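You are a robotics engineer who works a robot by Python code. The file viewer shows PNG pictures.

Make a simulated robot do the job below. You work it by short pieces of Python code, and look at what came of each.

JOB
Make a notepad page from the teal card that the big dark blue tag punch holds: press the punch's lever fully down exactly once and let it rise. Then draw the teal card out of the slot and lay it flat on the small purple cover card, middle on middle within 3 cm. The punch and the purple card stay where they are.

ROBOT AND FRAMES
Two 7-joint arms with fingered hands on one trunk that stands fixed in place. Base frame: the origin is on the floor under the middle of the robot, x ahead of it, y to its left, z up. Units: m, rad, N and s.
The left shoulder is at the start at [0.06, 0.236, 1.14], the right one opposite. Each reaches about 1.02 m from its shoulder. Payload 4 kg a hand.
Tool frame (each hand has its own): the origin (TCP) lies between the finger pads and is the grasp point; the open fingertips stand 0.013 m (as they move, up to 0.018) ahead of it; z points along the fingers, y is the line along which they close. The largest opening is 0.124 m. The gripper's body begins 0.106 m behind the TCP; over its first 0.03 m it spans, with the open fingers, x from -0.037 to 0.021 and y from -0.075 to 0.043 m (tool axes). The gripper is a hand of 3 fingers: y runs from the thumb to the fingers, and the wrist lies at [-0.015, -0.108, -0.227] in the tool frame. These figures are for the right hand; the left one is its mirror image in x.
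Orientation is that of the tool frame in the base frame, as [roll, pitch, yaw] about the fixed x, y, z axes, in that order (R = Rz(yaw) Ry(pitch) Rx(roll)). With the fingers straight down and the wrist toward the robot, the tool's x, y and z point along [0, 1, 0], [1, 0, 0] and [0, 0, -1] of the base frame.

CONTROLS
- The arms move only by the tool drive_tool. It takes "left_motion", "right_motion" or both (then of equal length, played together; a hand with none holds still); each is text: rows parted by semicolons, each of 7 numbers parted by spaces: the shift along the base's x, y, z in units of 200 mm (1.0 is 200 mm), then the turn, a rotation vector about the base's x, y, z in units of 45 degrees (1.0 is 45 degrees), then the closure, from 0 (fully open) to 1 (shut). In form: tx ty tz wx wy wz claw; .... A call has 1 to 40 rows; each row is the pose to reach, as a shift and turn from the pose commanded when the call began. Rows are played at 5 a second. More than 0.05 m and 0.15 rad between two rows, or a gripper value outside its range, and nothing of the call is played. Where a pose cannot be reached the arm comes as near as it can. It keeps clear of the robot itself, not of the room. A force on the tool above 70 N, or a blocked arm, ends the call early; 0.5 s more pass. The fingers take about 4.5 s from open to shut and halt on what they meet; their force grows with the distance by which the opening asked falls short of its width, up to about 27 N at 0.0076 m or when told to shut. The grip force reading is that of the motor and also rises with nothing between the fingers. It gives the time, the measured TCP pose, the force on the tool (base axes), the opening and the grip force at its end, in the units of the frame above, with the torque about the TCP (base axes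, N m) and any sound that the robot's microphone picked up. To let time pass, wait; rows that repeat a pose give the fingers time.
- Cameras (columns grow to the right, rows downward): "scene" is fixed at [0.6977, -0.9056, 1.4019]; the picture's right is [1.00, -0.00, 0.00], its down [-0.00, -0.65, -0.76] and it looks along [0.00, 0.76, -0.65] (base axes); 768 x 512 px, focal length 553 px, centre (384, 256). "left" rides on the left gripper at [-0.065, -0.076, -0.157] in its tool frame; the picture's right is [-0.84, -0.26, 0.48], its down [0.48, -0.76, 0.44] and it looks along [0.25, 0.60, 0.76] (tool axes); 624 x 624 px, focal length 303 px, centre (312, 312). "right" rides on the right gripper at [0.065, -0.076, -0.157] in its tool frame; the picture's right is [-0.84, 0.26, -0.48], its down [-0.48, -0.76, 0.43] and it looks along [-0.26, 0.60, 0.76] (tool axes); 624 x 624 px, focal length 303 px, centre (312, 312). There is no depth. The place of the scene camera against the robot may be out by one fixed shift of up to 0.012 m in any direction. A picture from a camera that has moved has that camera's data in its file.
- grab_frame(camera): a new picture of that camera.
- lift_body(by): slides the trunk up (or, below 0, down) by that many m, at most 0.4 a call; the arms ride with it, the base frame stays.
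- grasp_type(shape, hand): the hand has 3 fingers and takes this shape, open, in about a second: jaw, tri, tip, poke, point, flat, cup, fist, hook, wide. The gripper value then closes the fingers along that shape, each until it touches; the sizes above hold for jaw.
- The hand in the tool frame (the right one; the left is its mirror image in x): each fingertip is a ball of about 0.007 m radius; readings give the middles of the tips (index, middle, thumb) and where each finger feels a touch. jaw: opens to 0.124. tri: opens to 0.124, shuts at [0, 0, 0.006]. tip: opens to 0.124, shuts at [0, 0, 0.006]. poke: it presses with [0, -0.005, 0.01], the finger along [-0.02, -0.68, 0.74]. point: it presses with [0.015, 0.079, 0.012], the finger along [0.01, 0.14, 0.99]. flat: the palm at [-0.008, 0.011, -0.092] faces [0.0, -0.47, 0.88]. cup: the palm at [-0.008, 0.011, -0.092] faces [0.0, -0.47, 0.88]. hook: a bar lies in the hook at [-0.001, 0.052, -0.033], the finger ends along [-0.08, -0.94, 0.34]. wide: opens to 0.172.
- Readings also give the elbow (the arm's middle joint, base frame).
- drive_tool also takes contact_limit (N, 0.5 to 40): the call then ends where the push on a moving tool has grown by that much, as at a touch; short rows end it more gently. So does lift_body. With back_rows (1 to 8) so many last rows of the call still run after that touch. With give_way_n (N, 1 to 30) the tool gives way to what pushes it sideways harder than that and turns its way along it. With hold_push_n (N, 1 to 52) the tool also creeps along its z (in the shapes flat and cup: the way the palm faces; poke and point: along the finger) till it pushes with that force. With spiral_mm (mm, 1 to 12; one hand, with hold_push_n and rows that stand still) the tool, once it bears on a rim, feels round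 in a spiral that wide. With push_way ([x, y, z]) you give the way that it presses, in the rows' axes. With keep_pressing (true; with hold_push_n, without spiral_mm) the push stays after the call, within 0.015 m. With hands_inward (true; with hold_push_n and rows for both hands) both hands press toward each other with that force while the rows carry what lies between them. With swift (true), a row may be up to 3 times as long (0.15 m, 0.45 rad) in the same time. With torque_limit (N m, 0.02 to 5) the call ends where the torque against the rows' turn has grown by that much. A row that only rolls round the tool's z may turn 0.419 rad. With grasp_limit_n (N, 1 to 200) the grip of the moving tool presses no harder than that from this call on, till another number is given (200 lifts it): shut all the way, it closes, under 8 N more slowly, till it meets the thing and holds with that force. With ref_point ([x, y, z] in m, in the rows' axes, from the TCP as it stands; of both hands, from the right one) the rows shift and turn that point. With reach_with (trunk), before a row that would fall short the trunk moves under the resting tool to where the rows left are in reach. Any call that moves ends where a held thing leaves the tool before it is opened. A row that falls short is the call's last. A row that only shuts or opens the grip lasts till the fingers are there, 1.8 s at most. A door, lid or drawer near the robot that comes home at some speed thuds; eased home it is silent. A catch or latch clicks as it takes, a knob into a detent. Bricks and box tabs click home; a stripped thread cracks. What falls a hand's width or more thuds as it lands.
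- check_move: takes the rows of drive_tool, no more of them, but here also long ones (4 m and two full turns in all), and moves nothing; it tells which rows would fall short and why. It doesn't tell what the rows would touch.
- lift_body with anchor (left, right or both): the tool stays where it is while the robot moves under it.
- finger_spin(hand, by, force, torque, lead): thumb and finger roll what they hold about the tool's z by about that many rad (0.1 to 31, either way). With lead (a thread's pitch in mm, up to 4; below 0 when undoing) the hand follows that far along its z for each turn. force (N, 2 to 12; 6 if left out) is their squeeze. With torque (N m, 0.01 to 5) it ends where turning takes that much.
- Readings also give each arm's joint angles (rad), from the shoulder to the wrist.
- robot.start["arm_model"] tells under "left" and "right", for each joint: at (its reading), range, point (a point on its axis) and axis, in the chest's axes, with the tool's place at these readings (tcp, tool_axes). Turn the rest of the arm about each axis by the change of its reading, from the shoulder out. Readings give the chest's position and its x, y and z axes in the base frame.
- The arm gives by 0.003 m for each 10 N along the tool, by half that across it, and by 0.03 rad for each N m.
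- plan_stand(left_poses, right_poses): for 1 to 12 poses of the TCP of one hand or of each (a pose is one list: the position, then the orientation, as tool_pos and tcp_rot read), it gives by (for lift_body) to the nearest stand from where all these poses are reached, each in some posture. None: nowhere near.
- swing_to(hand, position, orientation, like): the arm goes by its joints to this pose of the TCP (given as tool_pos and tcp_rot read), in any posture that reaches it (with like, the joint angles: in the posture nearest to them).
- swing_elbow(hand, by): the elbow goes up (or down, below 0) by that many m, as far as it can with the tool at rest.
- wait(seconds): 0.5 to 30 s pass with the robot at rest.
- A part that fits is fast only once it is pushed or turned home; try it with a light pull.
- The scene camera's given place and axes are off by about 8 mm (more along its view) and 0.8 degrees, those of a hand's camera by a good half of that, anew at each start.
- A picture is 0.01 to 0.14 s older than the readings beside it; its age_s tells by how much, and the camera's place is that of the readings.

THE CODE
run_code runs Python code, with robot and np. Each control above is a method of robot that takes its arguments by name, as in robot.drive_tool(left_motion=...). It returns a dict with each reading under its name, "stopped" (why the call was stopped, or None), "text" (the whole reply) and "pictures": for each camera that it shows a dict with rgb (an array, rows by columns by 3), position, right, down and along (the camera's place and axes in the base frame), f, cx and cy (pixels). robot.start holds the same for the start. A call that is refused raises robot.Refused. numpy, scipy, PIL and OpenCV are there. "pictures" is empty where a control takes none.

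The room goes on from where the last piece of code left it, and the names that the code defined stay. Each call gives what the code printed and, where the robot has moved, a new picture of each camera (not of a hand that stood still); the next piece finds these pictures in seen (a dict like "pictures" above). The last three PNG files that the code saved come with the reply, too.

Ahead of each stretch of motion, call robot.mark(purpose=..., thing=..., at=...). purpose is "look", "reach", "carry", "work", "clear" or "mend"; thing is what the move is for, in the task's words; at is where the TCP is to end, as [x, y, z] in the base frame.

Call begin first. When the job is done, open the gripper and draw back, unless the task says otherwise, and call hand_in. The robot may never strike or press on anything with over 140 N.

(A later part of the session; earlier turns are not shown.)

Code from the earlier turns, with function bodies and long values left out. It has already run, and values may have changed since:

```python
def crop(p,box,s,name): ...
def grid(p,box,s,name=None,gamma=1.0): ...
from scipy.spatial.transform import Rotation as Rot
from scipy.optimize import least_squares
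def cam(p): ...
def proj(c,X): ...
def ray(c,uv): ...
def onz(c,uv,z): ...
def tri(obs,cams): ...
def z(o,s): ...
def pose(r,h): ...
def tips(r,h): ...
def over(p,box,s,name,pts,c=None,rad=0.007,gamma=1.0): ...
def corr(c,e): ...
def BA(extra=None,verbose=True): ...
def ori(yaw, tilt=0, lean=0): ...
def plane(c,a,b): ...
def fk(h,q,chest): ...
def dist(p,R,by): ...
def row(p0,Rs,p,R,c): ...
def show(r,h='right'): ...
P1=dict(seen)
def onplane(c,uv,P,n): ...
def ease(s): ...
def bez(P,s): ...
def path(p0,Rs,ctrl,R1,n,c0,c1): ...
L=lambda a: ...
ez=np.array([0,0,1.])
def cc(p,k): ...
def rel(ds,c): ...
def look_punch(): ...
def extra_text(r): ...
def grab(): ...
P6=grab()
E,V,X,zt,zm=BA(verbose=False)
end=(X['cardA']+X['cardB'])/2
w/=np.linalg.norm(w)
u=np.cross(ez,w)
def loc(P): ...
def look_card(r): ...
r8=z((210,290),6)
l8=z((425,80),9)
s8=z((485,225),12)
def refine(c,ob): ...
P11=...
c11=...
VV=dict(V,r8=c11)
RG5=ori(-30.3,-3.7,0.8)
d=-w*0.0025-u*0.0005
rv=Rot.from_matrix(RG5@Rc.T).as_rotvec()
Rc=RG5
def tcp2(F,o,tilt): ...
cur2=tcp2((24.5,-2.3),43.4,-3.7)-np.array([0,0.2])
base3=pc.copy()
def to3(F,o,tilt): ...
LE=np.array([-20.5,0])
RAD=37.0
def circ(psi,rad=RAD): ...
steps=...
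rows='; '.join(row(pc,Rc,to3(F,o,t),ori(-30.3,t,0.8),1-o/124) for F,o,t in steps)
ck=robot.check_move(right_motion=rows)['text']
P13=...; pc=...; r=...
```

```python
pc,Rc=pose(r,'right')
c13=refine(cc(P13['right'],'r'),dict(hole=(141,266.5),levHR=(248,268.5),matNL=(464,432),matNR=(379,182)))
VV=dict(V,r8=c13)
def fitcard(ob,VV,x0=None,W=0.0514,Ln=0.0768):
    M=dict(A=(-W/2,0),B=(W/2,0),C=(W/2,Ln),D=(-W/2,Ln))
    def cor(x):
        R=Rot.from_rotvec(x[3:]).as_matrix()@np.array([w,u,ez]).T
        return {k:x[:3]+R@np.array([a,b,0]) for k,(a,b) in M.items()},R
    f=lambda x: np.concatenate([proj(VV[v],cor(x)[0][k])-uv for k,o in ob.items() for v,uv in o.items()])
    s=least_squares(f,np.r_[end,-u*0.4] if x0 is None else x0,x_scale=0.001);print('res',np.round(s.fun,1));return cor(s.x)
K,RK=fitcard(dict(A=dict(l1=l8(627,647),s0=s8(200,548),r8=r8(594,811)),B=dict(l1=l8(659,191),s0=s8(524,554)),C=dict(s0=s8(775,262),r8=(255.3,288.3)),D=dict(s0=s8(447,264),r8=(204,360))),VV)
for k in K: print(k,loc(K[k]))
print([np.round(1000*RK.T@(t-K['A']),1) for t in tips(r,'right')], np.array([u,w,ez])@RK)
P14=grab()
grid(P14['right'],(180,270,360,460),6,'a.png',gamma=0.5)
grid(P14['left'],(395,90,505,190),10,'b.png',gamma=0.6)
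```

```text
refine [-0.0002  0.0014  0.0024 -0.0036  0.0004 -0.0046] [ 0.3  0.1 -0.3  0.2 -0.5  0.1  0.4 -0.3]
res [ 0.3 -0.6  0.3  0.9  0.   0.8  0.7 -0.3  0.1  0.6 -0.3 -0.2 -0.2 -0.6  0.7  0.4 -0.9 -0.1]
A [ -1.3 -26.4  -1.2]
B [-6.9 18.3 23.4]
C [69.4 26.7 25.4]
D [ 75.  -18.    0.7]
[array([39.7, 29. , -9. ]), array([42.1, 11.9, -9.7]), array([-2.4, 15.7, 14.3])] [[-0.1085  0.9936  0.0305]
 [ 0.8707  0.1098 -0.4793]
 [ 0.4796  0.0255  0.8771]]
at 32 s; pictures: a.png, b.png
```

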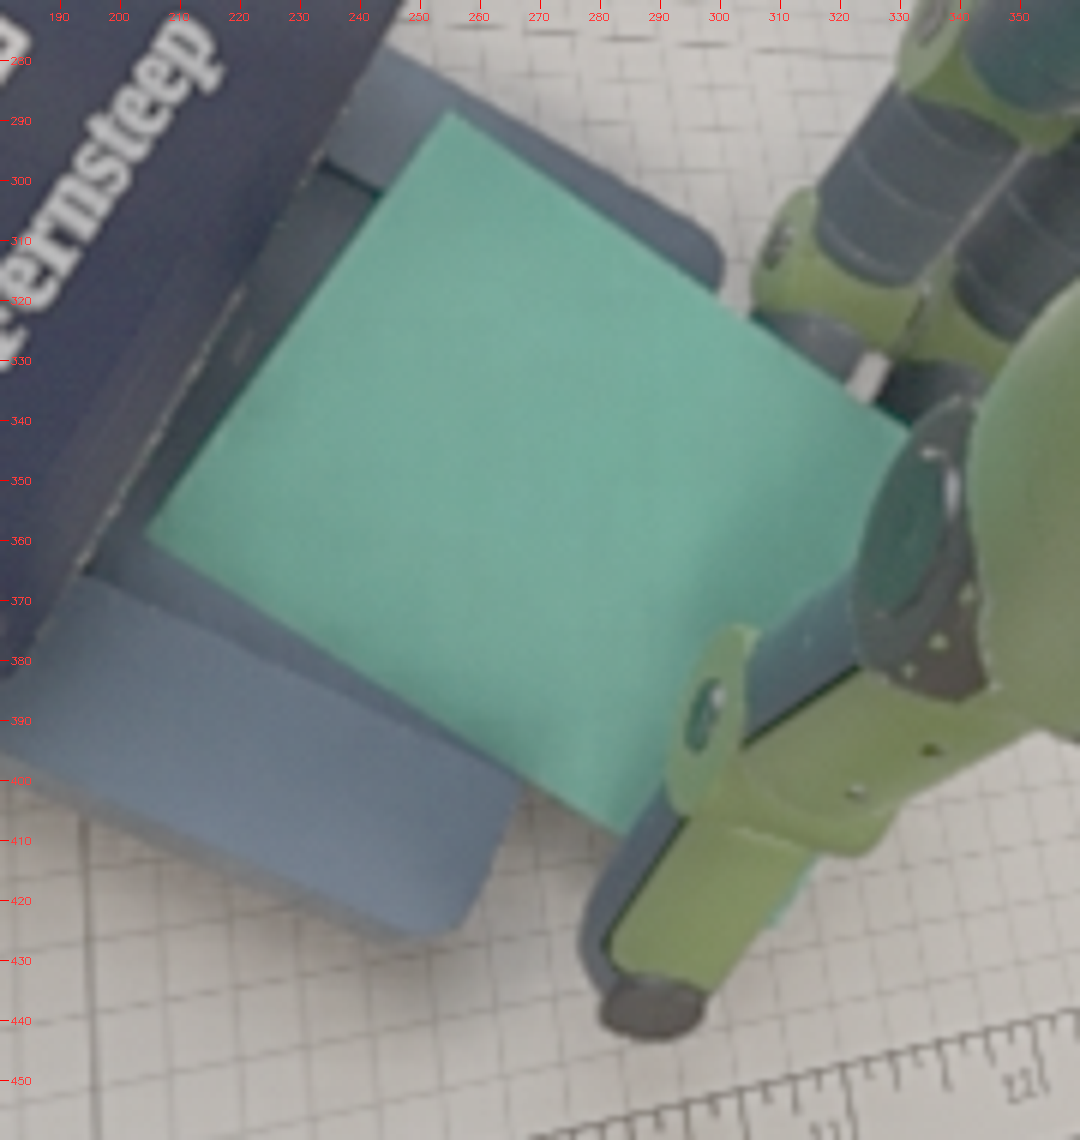

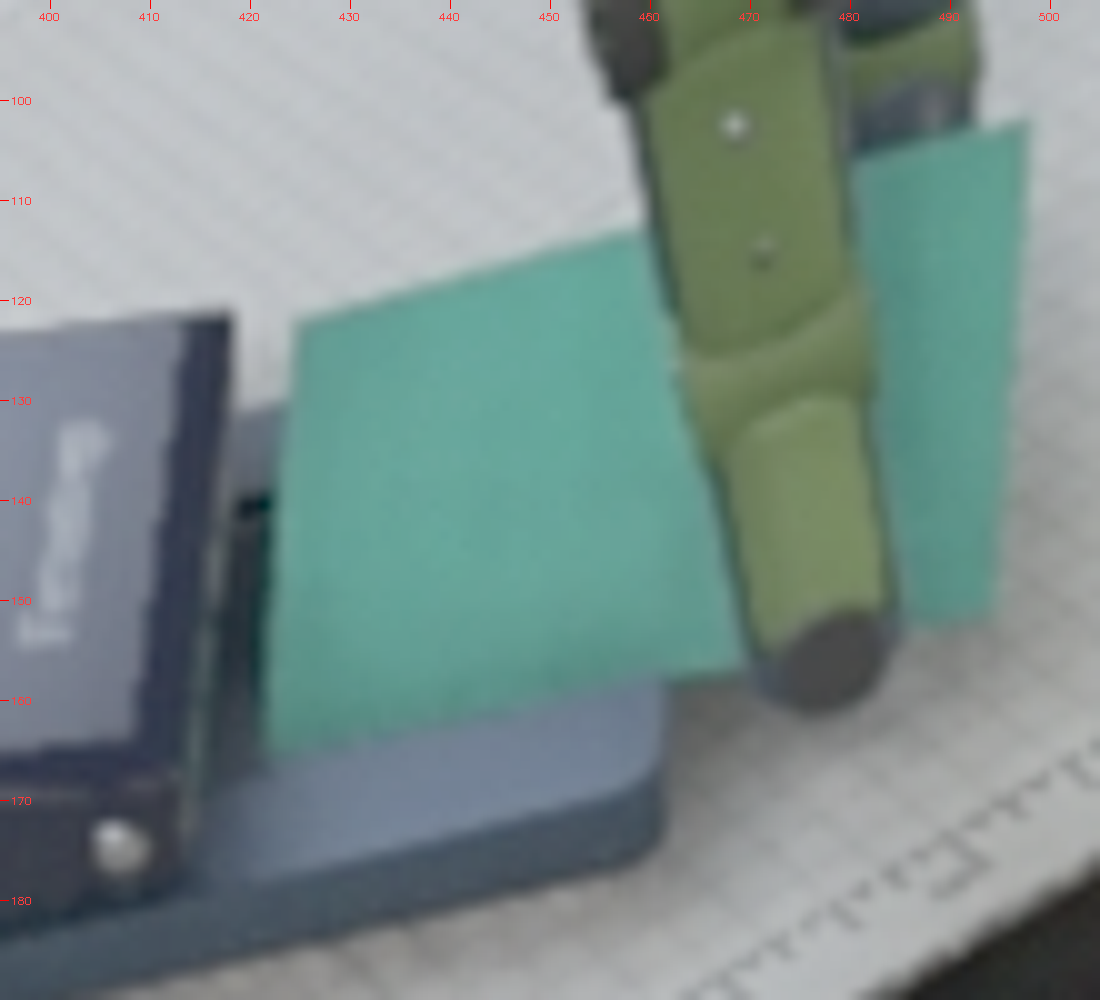

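```python
cur2=tcp2((15.9,10.7),33.3,-3.2)+np.array([0,0.0]);base3=pc.copy()
LE=np.array([-23.8,0])
steps=[(circ(ps,ra),o,-3.2) for ps,ra,o in [(19,40.8,32),(24,40.4,28),(30,40.0,23.5),(36,39.7,19),(42,39.4,14.5),(46,39.2,10),(48,39.0,5.5)]]
rows=[row(pc,Rc,to3(F,o,t),Rc,1-o/124) for F,o,t in steps]
pe=to3(*steps[-1]);rows.append(row(pc,Rc,pe,Rc,1.0))
rows='; '.join(rows)
ck=robot.check_move(right_motion=rows)['text'];print(ck)
if 'every row is in reach' in ck:
    robot.mark(purpose="reach",thing="the teal card",at=L(pe))
    r=robot.drive_tool(right_motion=rows,grasp_limit_n=5);show(r);extra_text(r);pc=pe
    P15=grab();r15_=r;pts=list(tips(r,'right'));print([loc(p) for p in pts])
    over(P15['right'],(180,290,360,470),6,'a.png',pts,c=cc(P15['right'],'r'),rad=0,gamma=0.6)
    over(P15['left'],(395,80,505,180),10,'b.png',pts,c=V['l1'],gamma=0.7,rad=0)
    over(P15['scene'],(485,215,575,295),12,'c.png',pts,c=V['s0'],gamma=0.7,rad=0)
```

```text
every row is in reach
right fingertips at the last pose, as now bent (base frame): [[0.936, -0.216, 0.8], [0.927, -0.231, 0.8], [0.889, -0.197, 0.8]]
t 34.8 stopped None {'tool_pos': [0.9108, -0.2118, 0.8064], 'tcp_rot': [-3.086, -0.011, 1.037], 'force': [0.0, 0.4, 0.1], 'torque': [0.0, 0.01, -0.03], 'width': 0.0005, 'grasp_force': 5.2, 'shape': 'jaw', 'fingertips': [[0.0079, 0.0083, 0.0052], [-0.0096, 0.0077, 0.0052], [-0.0001, -0.0063, 0.0068]], 'touch': [[0.0071, 0.0024, 0.0027], [-0.009, 0.0023, 0.0031], [0.0005, 0.0008, 0.0059]], 'joint angles': [-0.021, 1.29, 0.269, 0.546, 2.053, -0.995, -2.189], 'elbow': [0.4544, -0.2418, 1.0744]}
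['t: 34.8', "right joints allow a turn about the tool's z of: [0.175, -0.698]"]
[array([22.2,  0.5, 28.6]), array([ 4.7, -0. , 28.4]), array([ 14.2, -14.1,  27.7])]
at 35 s; pictures: scene, right, a.png, b.png, c.png
```

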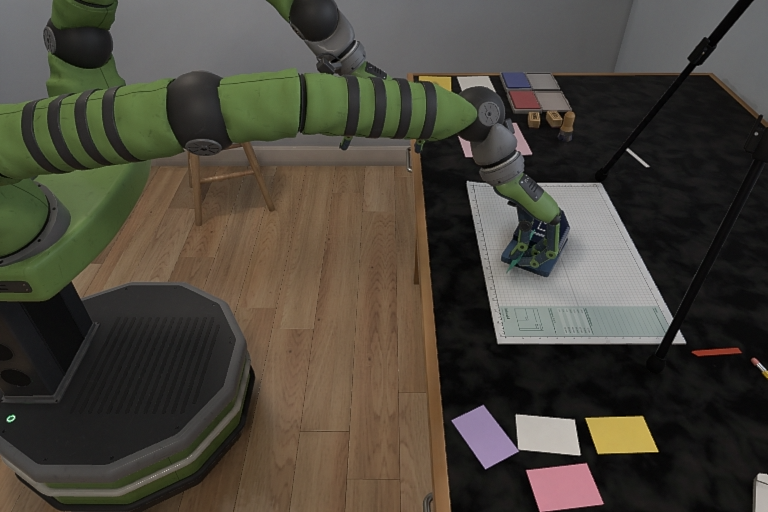

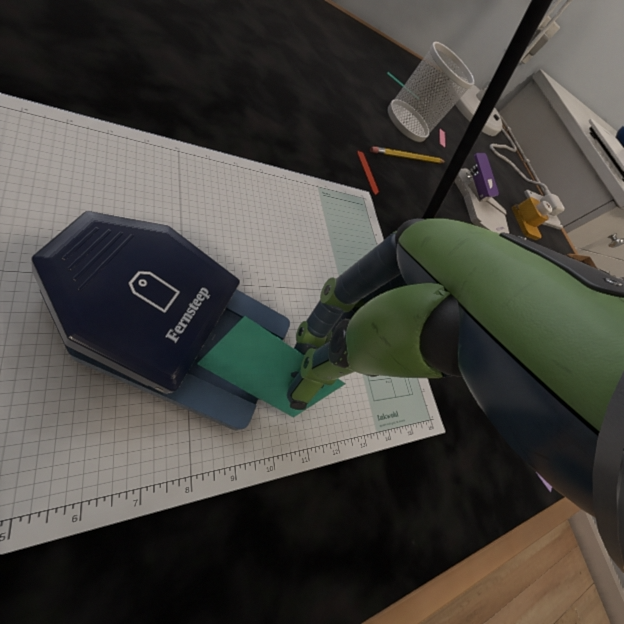

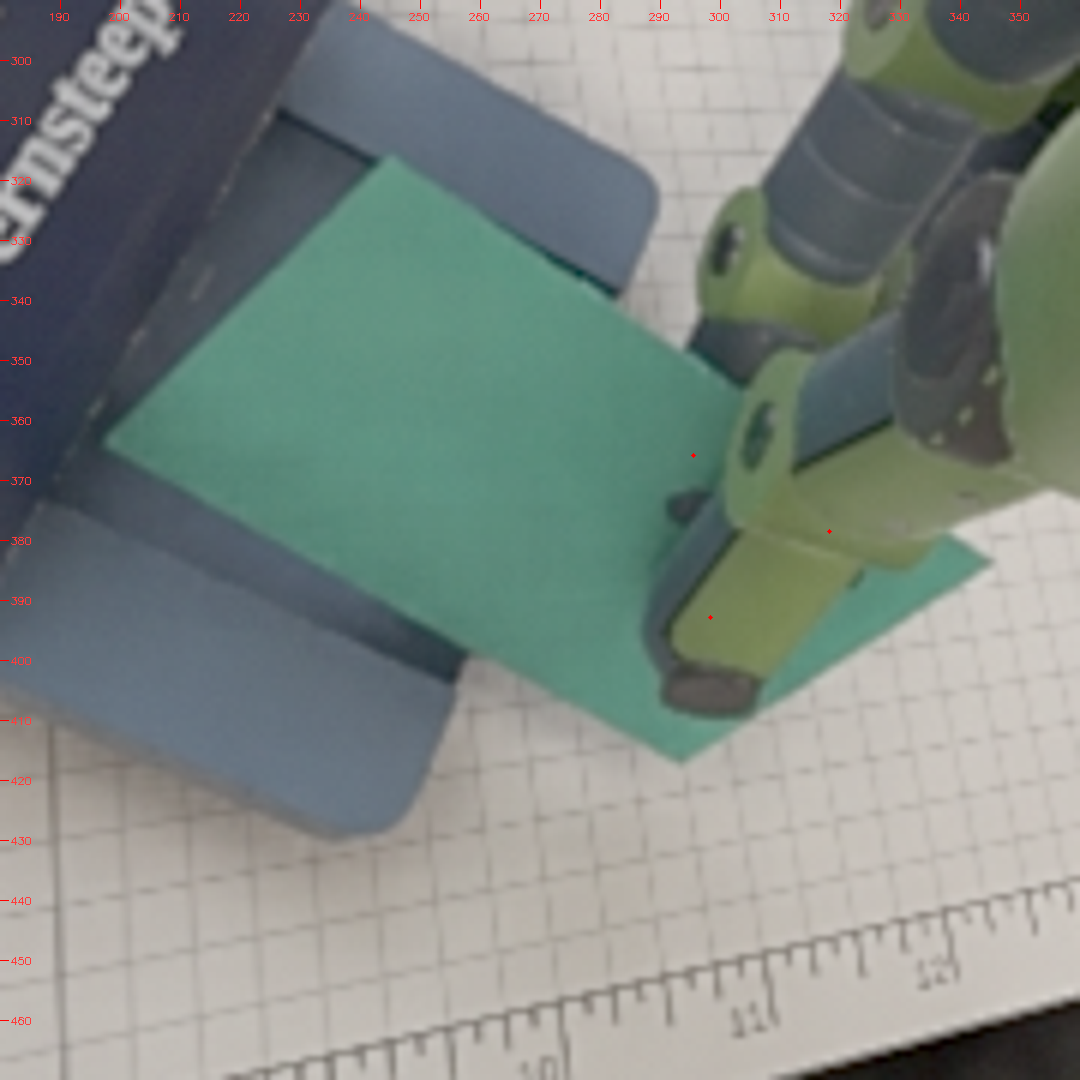

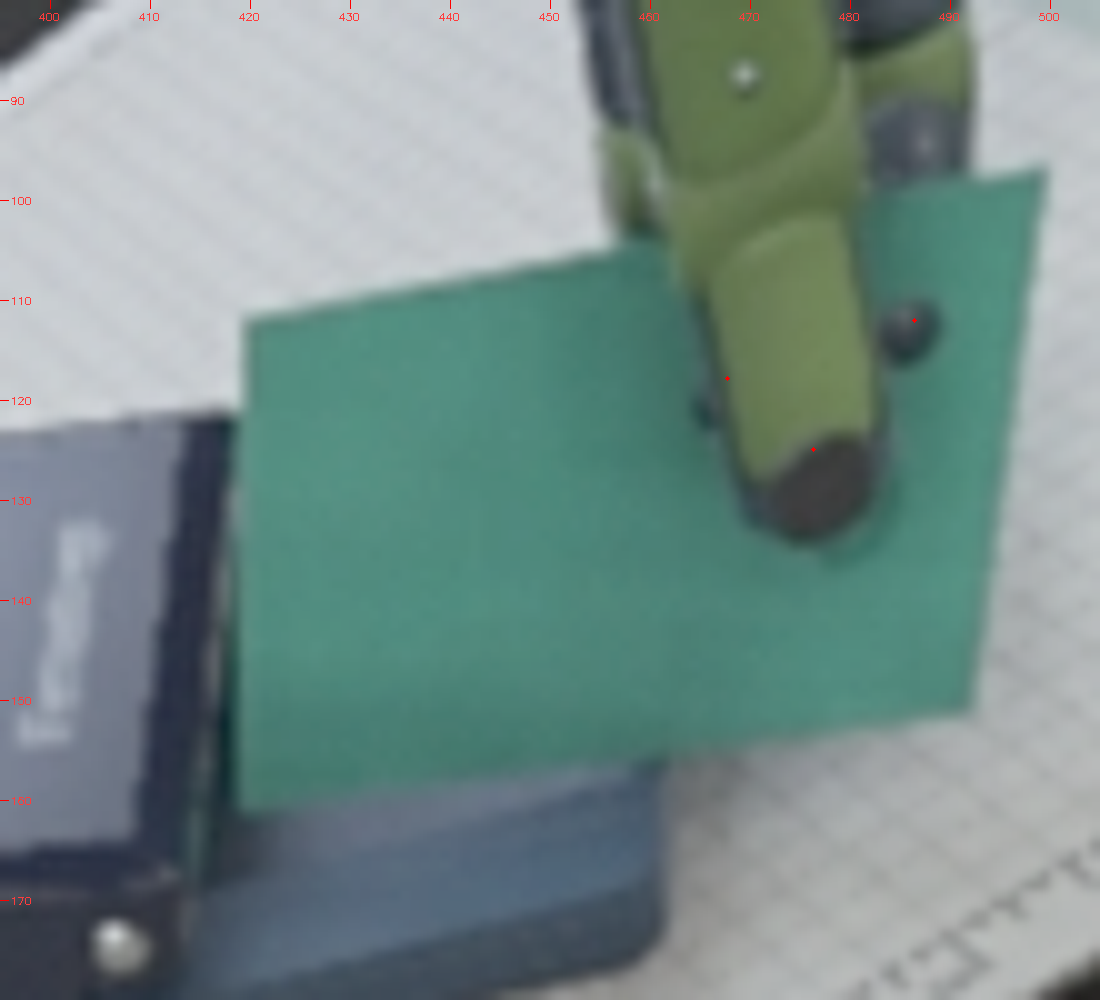

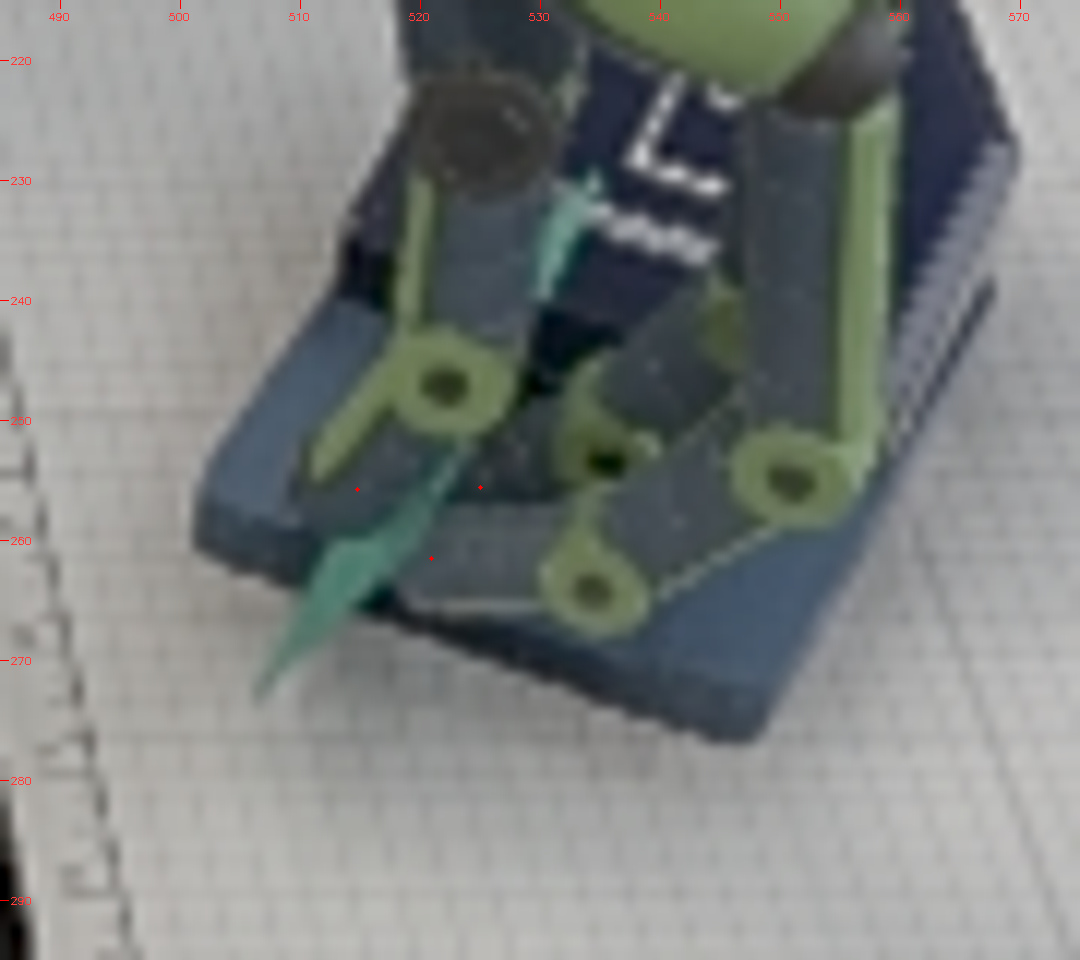

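```python
r15=z((180,290),6);l15=z((395,80),10);s15=z((485,215),12)
c15=refine(cc(P15['right'],'r'),dict(hole=(143,280),levHR=(239.7,280.7),matNL=(445.5,432),matNR=(368.5,192),railRin=r15(620,287),railLin=r15(457,686)))
K,RK=fitcard(dict(A=dict(l1=l15(974,711),s0=s15(248,708),r=r15(682,767)),B=dict(l1=l15(1049,166),r=r15(996,561)),C=dict(s0=s15(597,165),l1=l15(245,318),r=r15(390,153)),D=dict(l1=l15(237,813),r=r15(99,443))),dict(V,r=c15),x0=np.r_[end,-u*1.0])
for k in K: print(k,loc(K[k]))
print([np.round(1000*RK.T@(t-K['A']),1) for t in tips(r,'right')], np.array([u,w,ez])@RK)
p,R=pose(r,'right');KT={k:R.T@(v-p) for k,v in K.items()};print(KT)
PU={n:X[n] for n in('pur1','pur2','pur3','pur4')};PC=np.mean(list(PU.values()),0);print(PU,PC)
up=(PU['pur1']-PU['pur4']+PU['pur2']-PU['pur3']);up[2]=0;up/=np.linalg.norm(up);print(np.degrees(np.arctan2(-up[0],up[1])))
for yaw in (15,20,24,28):
  for tilt in (-3.2,0,4):
    Rp=ori(yaw,tilt,0.6)
    e=Rp@(KT['D']-KT['A']);e/=np.linalg.norm(e);wp=np.cross(e,ez)
    Tp=PC-wp*0.0257-Rp@(KT['A']+KT['D'])/2
    print(yaw,tilt,round(np.degrees(np.arctan2(-e[0],e[1])),1),round(np.degrees(np.arcsin(e[2])),1),Tp,round(dist(Tp,Rp,-0.14),4))
```

```text
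refine [-0.0009  0.0023 -0.0004 -0.0064  0.0004 -0.0021] [-1.   1.1  0.2 -0.5 -1.  -0.2  1.1  0.4  0.8 -1.   0.4  0.2]
res [ 0.4  0.7 -0.6 -0.1 -0.5 -0.6  0.9 -0.6  0.4  0.1  1.4 -0.5 -0.7  0.1 -0.1  0.3  0.2  0.4 -0.1 -0. ]
A [  0.7 -21.1  -5.6]
B [-8.3 -1.6 41.1]
C [67.2 -1.  55.4]
D [ 76.2 -20.4   8.7]
[array([35.5, 27.6, -8.6]), array([38.2, 10.4, -7. ]), array([30.5, 19.4,  5.2])] [[-0.1749  0.9826 -0.0629]
 [ 0.3791  0.0083 -0.9253]
 [ 0.9087  0.1857  0.374 ]]
{'A': array([-0.0139, -0.0114,  0.0402]), 'B': array([-0.0224,  0.0054, -0.0076]), 'C': array([ 0.0532,  0.0054, -0.021 ]), 'D': array([ 0.0617, -0.0114,  0.0268])}
{'pur1': array([ 0.8236, -0.4711,  0.7613]), 'pur2': array([ 0.7778, -0.4955,  0.7611]), 'pur3': array([ 0.8134, -0.5643,  0.7616]), 'pur4': array([ 0.8596, -0.5394,  0.7617])} [ 0.8186 -0.5176  0.7614]
27.588375925912437
15 -3.2 14.4 10.7 [ 0.8132 -0.5439  0.794 ] 0.7522
15 0 15.0 10.7 [ 0.8115 -0.5446  0.7947] 0.7415
15 4 15.8 10.7 [ 0.8094 -0.5455  0.7954] 0.7287
20 -3.2 19.4 10.7 [ 0.8156 -0.5442  0.794 ] 0.7614
20 0 20.0 10.7 [ 0.8139 -0.5451  0.7947] 0.7517
20 4 20.8 10.7 [ 0.8118 -0.5462  0.7954] 0.7402
24 -3.2 23.4 10.7 [ 0.8174 -0.5444  0.794 ] 0.769
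24 0 24.0 10.7 [ 0.8159 -0.5454  0.7947] 0.7602
24 4 24.8 10.7 [ 0.8138 -0.5466  0.7954] 0.7497
28 -3.2 27.4 10.7 [ 0.8193 -0.5444  0.794 ] 0.7767
28 0 28.0 10.7 [ 0.8178 -0.5455  0.7947] 0.7688
28 4 28.8 10.7 [ 0.8159 -0.5469  0.7954] 0.7594
at 35 s; pictures: none, as the robot has not moved
```

```python
def place_pose(KT,tilt,yawc,h):
    def f(x):
        e=ori(x[0],tilt,x[1])@(KT['D']-KT['A']);e/=np.linalg.norm(e)
        return [np.degrees(np.arctan2(-e[0],e[1]))-yawc,np.degrees(e[2])]
    x=least_squares(f,[25,-10]).x;Rp=ori(x[0],tilt,x[1])
    e=Rp@(KT['D']-KT['A']);e/=np.linalg.norm(e);wp=np.cross(e,ez)
    Tp=PC-wp*0.0257-Rp@(KT['A']+KT['D'])/2+ez*h
    print(x,Tp,dist(Tp,Rp,-0.14));return Tp,Rp,x,wp,e
TP,RPL,xa,wp,ep=place_pose(KT,-1,26,0.010)
rows=[]
for a,h in [(0.003,0.0007),(0.010,0.002),(0.021,0.003),(0.036,0.004),(0.055,0.006)]:
    q=pc-u*a+ez*h;rows.append(row(pc,Rc,q,Rc,1))
rv=Rot.from_matrix(RPL@Rc.T).as_rotvec();n=15
for i in range(1,n+1):
    s=ease(i/n); sp=0.3*s+0.7*np.sin(np.pi/2*i/n)
    rows.append(row(pc,Rc,bez([q,q-u*0.09+ez*0.018,TP+np.array([0.0,0.07,0.025]),TP],sp),Rot.from_rotvec(rv*s).as_matrix()@Rc,1))
rows='; '.join(rows)
ck=robot.check_move(right_motion=rows)['text'];print(ck)
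if 'every row is in reach' in ck:
    robot.mark(purpose="carry",thing="the teal card",at=L(TP))
    r=robot.drive_tool(right_motion=rows);show(r);extra_text(r);pc,Rc=TP,RPL
    P16=grab();r16_=r;pts=list(tips(r,'right'))
    p,R=pose(r,'right')
    over(P16['right'],(170,280,360,470),6,'a.png',[p+R@v for v in KT.values()]+list(PU.values()),c=cc(P16['right'],'r'),rad=0,gamma=0.6)
    over(P16['scene'],(440,380,550,480),10,'b.png',[p+R@v for v in KT.values()],c=V['s0'],gamma=0.7,rad=0)
```

```text
[ 25.997  -10.0867] [ 0.8141 -0.5394  0.8084] 0.7278890926115046
right hand would fall short: row 14, 15, 16, 17, 18, 19, 20 (row 14: joint 7 at its end (1 is at the shoulder); short by 0.006 m and 0.035 rad; another posture of the arm reaches the last pose; with reach_with the robot looks for a place from which the rows are in reach)
right fingertips at the last pose, as now bent (base frame): [[0.818, -0.529, 0.801], [0.826, -0.544, 0.804], [0.809, -0.543, 0.801]]
at 35 s; pictures: scene
```

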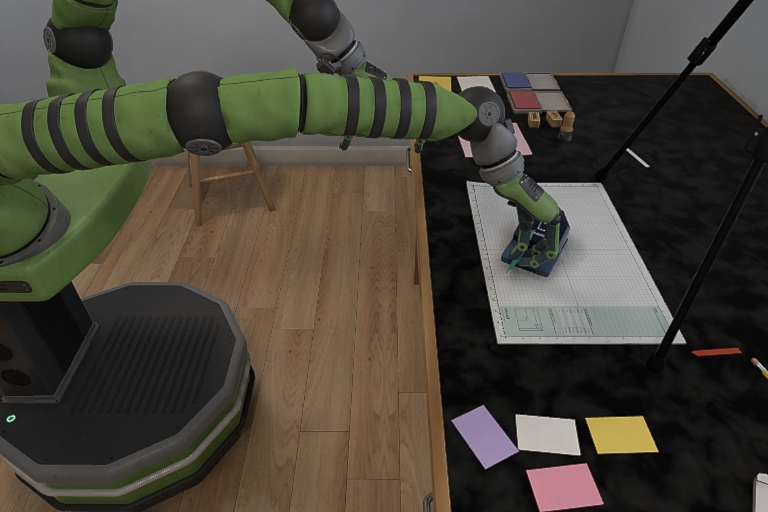

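```python
CHn=np.array(r['chest position']);qn=np.array(r['right_joint angles'])
def ik(p,R,q0):
    def f(q):
        a,b,_=fk('right',q,CHn);return np.r_[(a-p)*100,Rot.from_matrix(b@R.T).as_rotvec()*30,(q-q0)*0.05]
    return least_squares(f,q0).x
def carry(TP,RPL):
    ps=[]
    for a,h in [(0.003,0.0007),(0.010,0.002),(0.021,0.003),(0.036,0.004),(0.055,0.006)]:
        q=pc-u*a+ez*h;ps.append((q,Rc))
    rv=Rot.from_matrix(RPL@Rc.T).as_rotvec();n=15
    for i in range(1,n+1):
        s=ease(i/n); sp=0.3*s+0.7*np.sin(np.pi/2*i/n)
        ps.append((bez([q,q-u*0.09+ez*0.018,TP+np.array([0.0,0.07,0.025]),TP],sp),Rot.from_rotvec(rv*s).as_matrix()@Rc))
    return ps
for yaw in (-10,0,5,10,15,20):
    T_,R_,xa,wp,ep=place_pose(KT,-1,yaw,0.010)
    ps=carry(T_,R_);q=qn.copy()
    for a,b in ps: q=ik(a,b,q)
    q2=ik(T_-ez*0.025,ori(yaw,-1,-3),q)
    print('  ',yaw,np.round(q,2),np.round(q2,2),robot.check_move(right_motion='; '.join(row(pc,Rc,a,b,1) for a,b in ps+[(T_-ez*0.025,ori(yaw,-1,-3))]))['text'].split('\n')[0][:170])
```

```text
[-10.003  -10.0867] [ 0.8021 -0.5326  0.8084] 0.6929870553126771
   -10 [ 0.53  0.89  0.37  1.11  2.04 -0.59 -2.77] [ 0.62  0.94  0.47  1.08  2.13 -0.56 -2.86] every row is in reach
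[ -0.003  -10.0867] [ 0.805  -0.5352  0.8084] 0.6979072844335994
   0 [ 0.62  0.92  0.52  1.08  2.11 -0.59 -3.06] [ 0.7   0.99  0.62  1.02  2.21 -0.61 -3.18] right hand would fall short: row 21 (row 21: joint 7 at its end (1 is at the shoulder); short by 0.003 m and 0.017 rad; another posture of the arm reaches the last pose; 
[  4.997  -10.0867] [ 0.8066 -0.5364  0.8084] 0.7018515831128062
   5 [ 0.67  0.94  0.59  1.06  2.14 -0.61 -3.22] [ 0.73  1.03  0.7   0.97  2.24 -0.66 -3.33] right hand would fall short: row 19, 20, 21 (row 19: joint 7 at its end (1 is at the shoulder); short by 0.006 m and 0.035 rad; another posture of the arm reaches the las
[  9.997  -10.0867] [ 0.8083 -0.5373  0.8084] 0.7067274928667286
   10 [ 0.7   0.97  0.67  1.03  2.18 -0.64 -3.37] [ 0.74  1.06  0.76  0.92  2.27 -0.71 -3.48] right hand would fall short: row 17, 18, 19, 20, 21 (row 17: joint 7 at its end (1 is at the shoulder); short by 0.01 m and 0.052 rad; another posture of the arm reaches 
[ 14.997  -10.0867] [ 0.81   -0.5382  0.8084] 0.7124792071427186
   15 [ 0.73  1.    0.74  0.99  2.21 -0.68 -3.52] [ 0.75  1.1   0.82  0.86  2.3  -0.77 -3.63] right hand would fall short: row 16, 17, 18, 19, 20, 21 (row 16: joint 7 at its end (1 is at the shoulder); short by 0.012 m and 0.052 rad; another posture of the arm rea
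[ 19.997  -10.0867] [ 0.8119 -0.5388  0.8084] 0.719042512406961
   20 [ 0.75  1.04  0.81  0.95  2.24 -0.72 -3.66] [ 0.75  1.14  0.88  0.79  2.32 -0.84 -3.77] right hand would fall short: row 15, 16, 17, 18, 19, 20, 21 (row 15: joint 7 at its end (1 is at the shoulder); short by 0.009 m and 0.035 rad; another posture of the arm
at 35 s; pictures: scene
```

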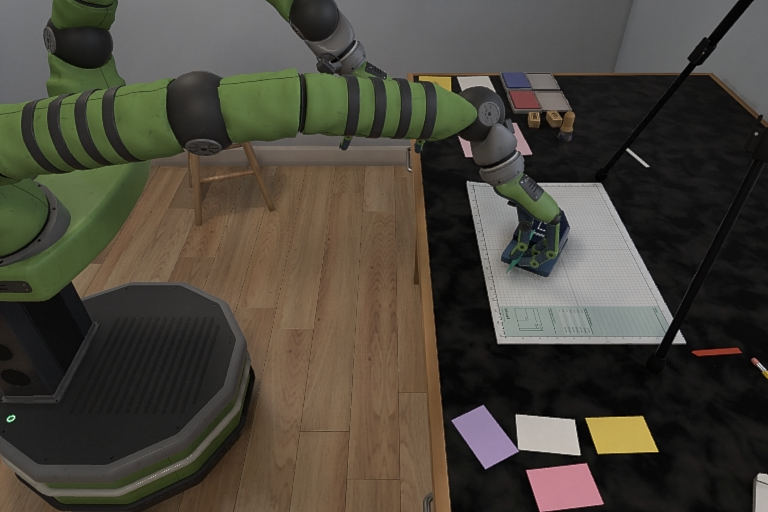

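```python
for yaw,tilt in ((-8,-10),(-4,-10),(0,-10),(0,-13),(5,-10)):
    T_,R_,xa,wp,ep=place_pose(KT,tilt,yaw,0.010)
    ps=carry(T_,R_);q=qn.copy()
    for a,b in ps: q=ik(a,b,q)
    last=(T_-ez*0.025+wp*0.005,ori(yaw,tilt,-3))
    q2=ik(*last,q)
    print('  ',yaw,tilt,np.round(q,2),np.round(q2,2),robot.check_move(right_motion='; '.join(row(pc,Rc,a,b,1) for a,b in ps+[last]))['text'].split('\n')[0][:170])
```

```text
[ -8.003  -10.0872] [ 0.8082 -0.534   0.8061] 0.7356224012894376
   -8 -10 [ 0.51  1.03  0.46  0.82  2.16 -0.86 -3.05] [ 0.55  1.11  0.54  0.72  2.25 -0.88 -3.13] every row is in reach
[ -4.003  -10.0872] [ 0.8094 -0.5346  0.8061] 0.7365147537355097
   -4 -10 [ 0.52  1.04  0.5   0.81  2.18 -0.86 -3.15] [ 0.56  1.12  0.58  0.69  2.26 -0.89 -3.23] right hand would fall short: row 20, 21 (row 20: joint 7 at its end (1 is at the shoulder); short by 0.004 m and 0.017 rad; another posture of the arm reaches the last po
[ -0.003  -10.0872] [ 0.8106 -0.5352  0.8061] 0.7378018673696229
   0 -10 [ 0.54  1.04  0.54  0.8   2.19 -0.86 -3.24] [ 0.57  1.14  0.61  0.65  2.28 -0.92 -3.33] right hand would fall short: row 17, 18, 19, 20, 21 (row 17: joint 7 at its end (1 is at the shoulder); short by 0.006 m and 0.017 rad; another posture of the arm reaches
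[ -0.0031 -10.0873] [ 0.8124 -0.5352  0.8051] 0.751401385083594
   0 -13 [ 0.5   1.1   0.54  0.66  2.21 -0.96 -3.3 ] [ 0.5   1.22  0.61  0.45  2.29 -1.04 -3.41] right hand would fall short: row 17, 18, 19, 20, 21 (row 17: joint 7 at its end (1 is at the shoulder); short by 0.012 m and 0.052 rad; another posture of the arm reaches
[  4.997  -10.0872] [ 0.8122 -0.5359  0.8061] 0.7399529964068315
   5 -10 [ 0.56  1.06  0.58  0.78  2.21 -0.87 -3.36] [ 0.57  1.17  0.66  0.6   2.29 -0.95 -3.46] right hand would fall short: row 16, 17, 18, 19, 20, 21 (row 16: joint 7 at its end (1 is at the shoulder); short by 0.005 m and 0.017 rad; another posture of the arm rea
at 35 s; pictures: scene
```

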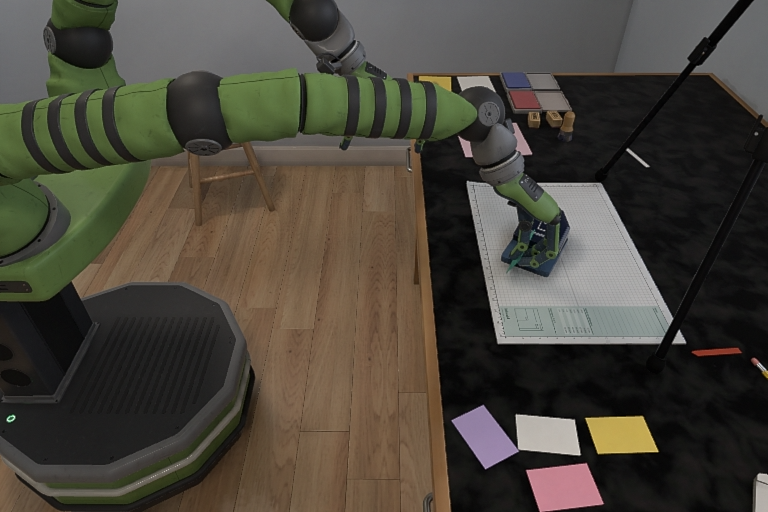

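```python
TP,RPL,xa,wp,ep=place_pose(KT,-5,-10,0.010)
rows='; '.join(row(pc,Rc,a,b,1) for a,b in carry(TP,RPL))
ck=robot.check_move(right_motion=rows)['text'];print(ck)
if 'every row is in reach' in ck:
    robot.mark(purpose="carry",thing="the teal card",at=L(TP))
    r=robot.drive_tool(right_motion=rows);show(r);extra_text(r);pc,Rc=TP,RPL
    P16=grab();r16_=r;pts=list(tips(r,'right'))
    p,R=pose(r,'right')
    over(P16['right'],(170,280,360,470),6,'a.png',[p+R@v for v in KT.values()]+list(PU.values()),c=cc(P16['right'],'r'),rad=0,gamma=0.6)
    over(P16['scene'],(440,380,550,480),10,'b.png',[p+R@v for v in KT.values()],c=V['s0'],gamma=0.7,rad=0)
```

```text
[-10.003  -10.0869] [ 0.8046 -0.5331  0.8075] 0.7116140897138126
every row is in reach
right fingertips at the last pose, as now bent (base frame): [[0.813, -0.527, 0.8], [0.81, -0.543, 0.803], [0.798, -0.532, 0.8]]
t 39.6 stopped None {'tool_pos': [0.8052, -0.5333, 0.807], 'tcp_rot': [-3.053, 0.176, 1.411], 'force': [0.5, -0.2, -0.5], 'torque': [0.0, 0.0, -0.03], 'width': 0.0, 'grasp_force': 4.7, 'shape': 'jaw', 'fingertips': [[0.0079, 0.0083, 0.0052], [-0.0096, 0.0077, 0.0052], [0.0001, -0.0049, 0.0063]], 'touch': [[0.0069, 0.0026, 0.0034], [-0.0089, 0.0026, 0.0025], [0.0009, 0.003, 0.0025]], 'joint angles': [0.532, 0.93, 0.433, 1.021, 2.07, -0.71, -2.857], 'elbow': [0.3604, -0.4553, 1.1422]}
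['t: 39.6', "right joints allow a turn about the tool's z of: [1.396, 0.0]"]
at 40 s; pictures: scene, right, a.png, b.png
```

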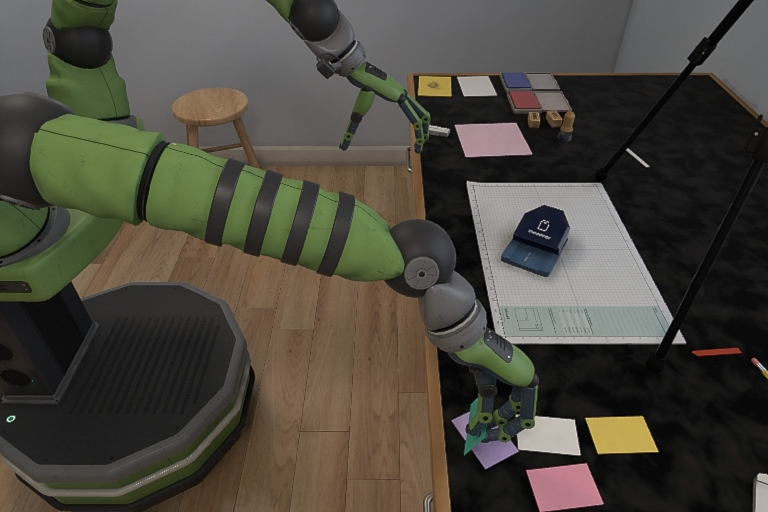

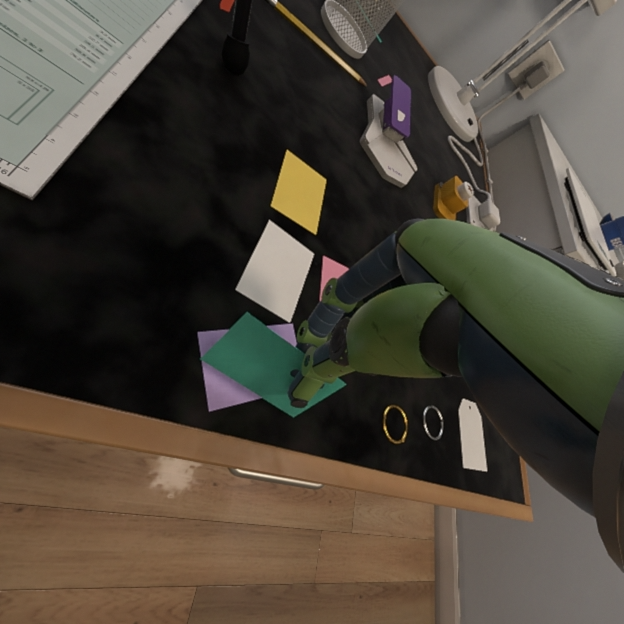

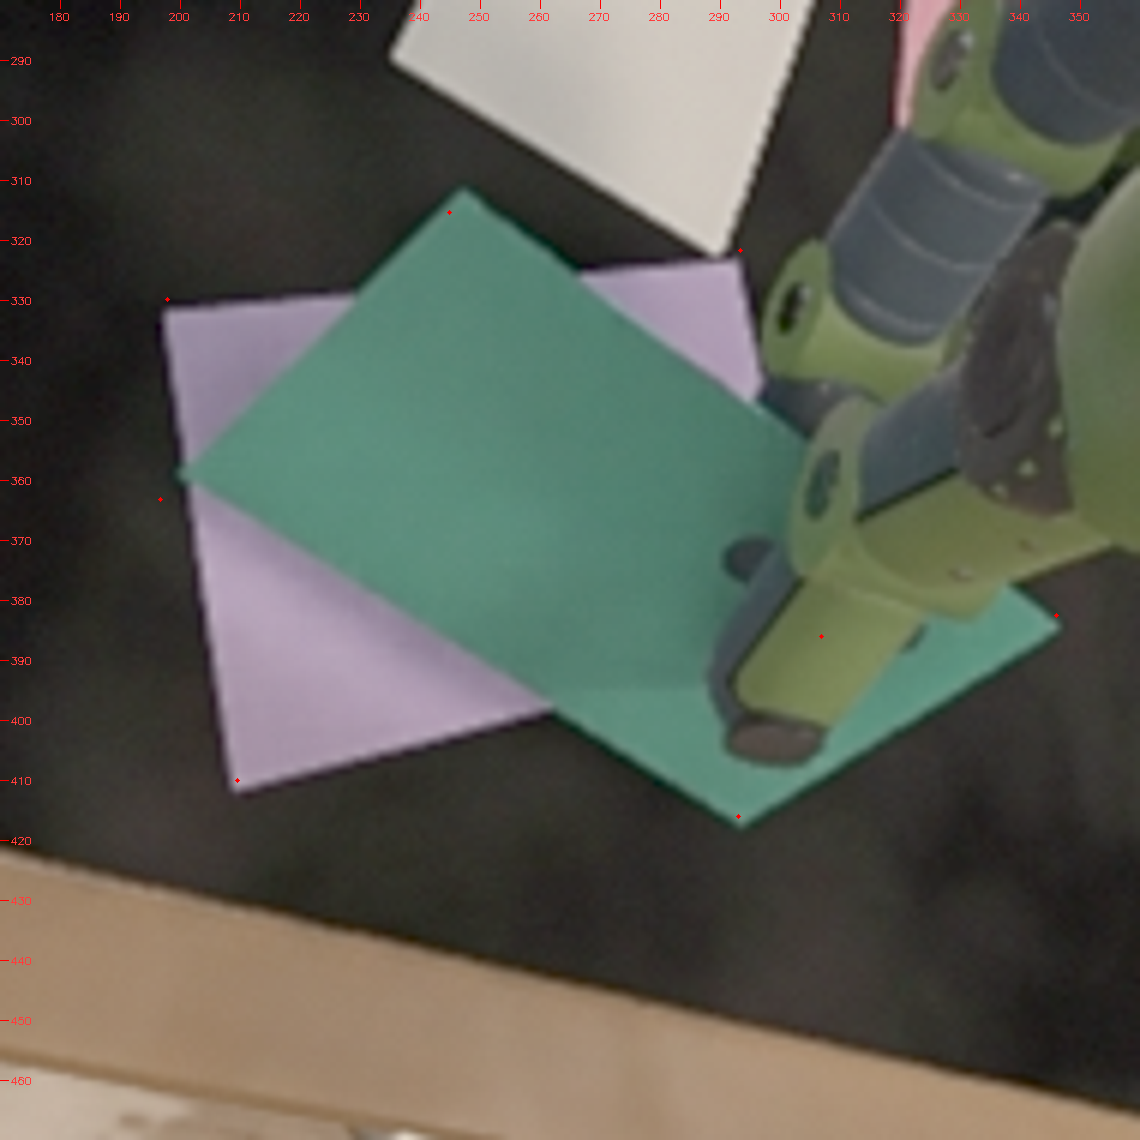

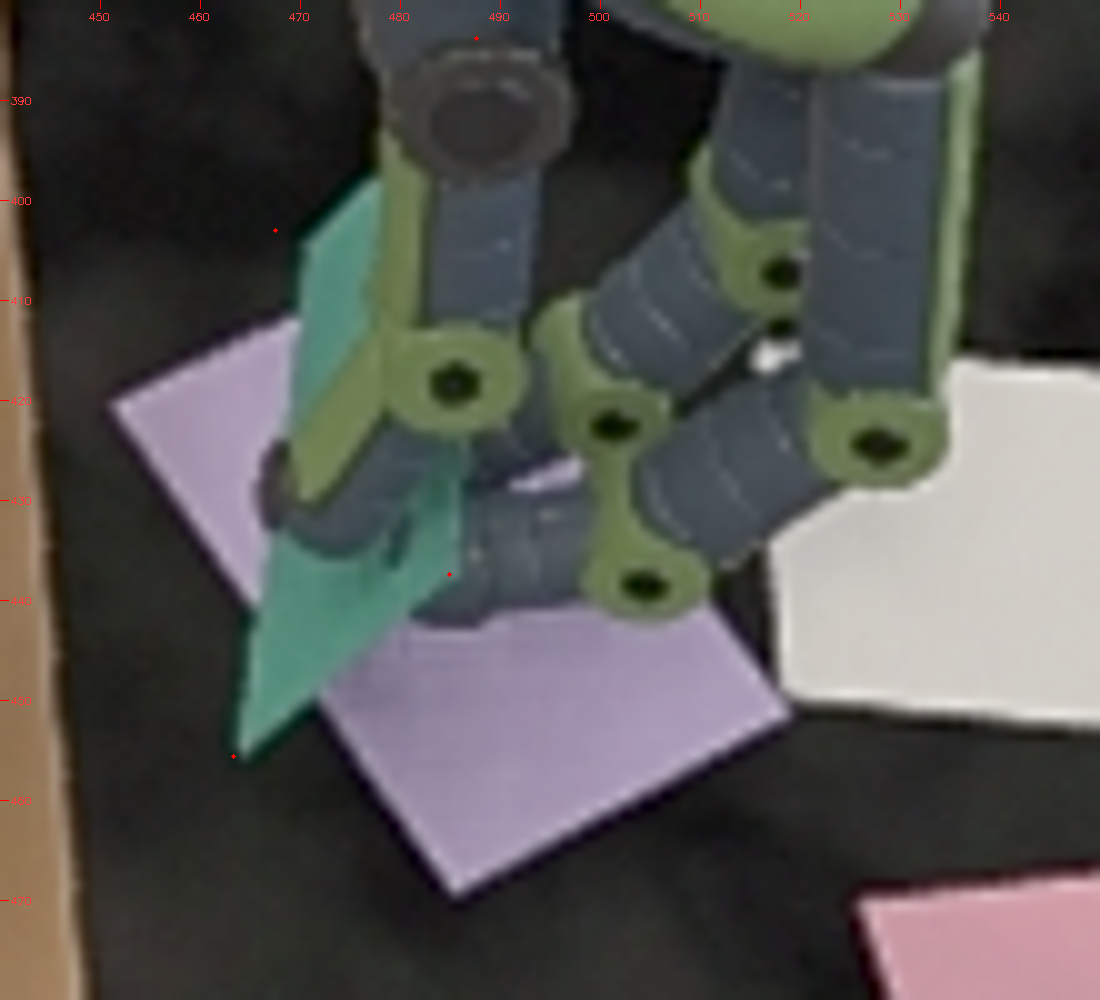

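```python
r16=z((170,280),6);s16=z((440,380),10)
c16=refine(cc(P16['right'],'r'),dict(pur1=r16(161,310),pur2=r16(233,795),pur4=r16(741,259),wh1=r16(387,61),wh2=(269.5,219),wh3=(315,253),ye2=(287,149),ye4=(316.5,235),matNL=(32,199)))
K,RK=fitcard(dict(A=dict(s0=s16(238,764),r=r16(741,830)),B=dict(r=r16(1064,626),s0=s16(459,572)),C=dict(r=r16(464,185)),D=dict(s0=s16(301,245),r=r16(175,474))),dict(V,r=c16),x0=np.r_[PC,-u*1.0])
def locp(P): return np.round(np.array([(P-PC)@ep,(P-PC)@wp,P[2]-PC[2]])*1000,1)
for k in K: print(k,locp(K[k]))
print([locp(t) for t in tips(r,'right')],[np.round(1000*RK.T@(t-K['A']),1) for t in tips(r,'right')])
```

```text
refine [-0.0006 -0.0007  0.0018 -0.0009 -0.0026  0.0007] [ 0.  -0.4 -0.1 -0.1 -0.2 -0.3  0.2 -0.9 -0.2  0.1  0.1  1.  -0.2 -0.4  0.6  0.5 -0.1  0.6]
res [-0.3 -0.7  0.2 -0.2 -0.1 -0.3 -0.4  0.3  0.1  0.2  0.7  0.1  0.   0.3]
A [-38.8 -24.9   9.9]
B [-38.7  -3.6  56.6]
C [37.9  0.8 54.5]
D [ 37.8 -20.6   7.8]
[array([-11. ,  -2.8,  38.4]), array([-28.2,  -3.1,  41.5]), array([-18.8, -15.9,  39.8])] [array([35.1, 28.3, -6.6]), array([37.8, 11. , -6. ]), array([31. , 19.6,  5.5])]
at 40 s; pictures: none, as the robot has not moved
```

```python
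YAW=-9.0
T1=pc-wp*0.002-ez*0.0088
cur2=tcp2((20.5,29.6),1.0,-5)
def to3p(F,o,tilt,lean):
    d=(tcp2(F,o,tilt)-cur2)/1000
    return T1+wp*d[0]+ez*(d[1]-0.008*np.sin(np.radians(lean+8.6)))
LE=np.array([0.,0.])
rows=[row(pc,Rc,pc+(T1-pc)*s,ori(-10+s,-5,-10.1+1.5*s),1) for s in (0.25,0.65,0.92,1.0)]
rows.append(row(pc,Rc,T1,ori(YAW,-5,-8.6),1-6/124))
st=[(circ(ps,ra),o,t,l) for ps,ra,o,t,l in [(48,37.5,11,-5,-8.2),(43,38,16,-5,-7.2),(37,38.5,21,-4.7,-5.8),(31,39,26,-4.3,-4.3),(25,40,31,-3.9,-3),(20,41,36,-3.5,-2)]]
rows+=[row(pc,Rc,to3p(F,o,t,l),ori(YAW,t,l),1-o/124) for F,o,t,l in st]
pe,Re=to3p(*st[-1]),ori(YAW,*st[-1][2:])
rows='; '.join(rows)
ck=robot.check_move(right_motion=rows)['text'];print(ck,pe)
if 'every row is in reach' in ck:
    robot.mark(purpose="carry",thing="the teal card",at=L(pe))
    r=robot.drive_tool(right_motion=rows);show(r);extra_text(r);pc,Rc=pe,Re
    P17=grab();r17_=r;print([locp(t) for t in tips(r,'right')])
    over(P17['right'],(170,270,370,470),5,'a.png',list(PU.values()),c=cc(P17['right'],'r'),rad=0,gamma=0.6)
    over(P17['scene'],(440,380,550,480),10,'b.png',list(PU.values()),c=V['s0'],gamma=0.7,rad=0)
```

```text
every row is in reach
right fingertips at the last pose, as now bent (base frame): [[0.812, -0.526, 0.776], [0.809, -0.542, 0.777], [0.798, -0.531, 0.775]] [ 0.8031 -0.5328  0.7831]
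t 42.8 stopped None {'tool_pos': [0.804, -0.5311, 0.782], 'tcp_rot': [-3.08, 0.034, 1.417], 'force': [-0.4, 0.0, -0.3], 'torque': [0.0, -0.01, 0.01], 'width': 0.0359, 'grasp_force': 0.0, 'shape': 'jaw', 'fingertips': [[0.0079, 0.0255, 0.0049], [-0.0093, 0.025, 0.005], [0.0003, -0.0259, 0.008]], 'joint angles': [0.623, 0.96, 0.508, 1.026, 2.187, -0.637, -2.948], 'elbow': [0.3525, -0.4789, 1.1233]}
['t: 42.8', "right joints allow a turn about the tool's z of: [1.396, 0.0]"]
[array([-7.7, 12.9, 13.8]), array([-24.9,  12.8,  14.4]), array([-16.3, -38.4,  14.2])]
at 43 s; pictures: scene, right, a.png, b.png
```

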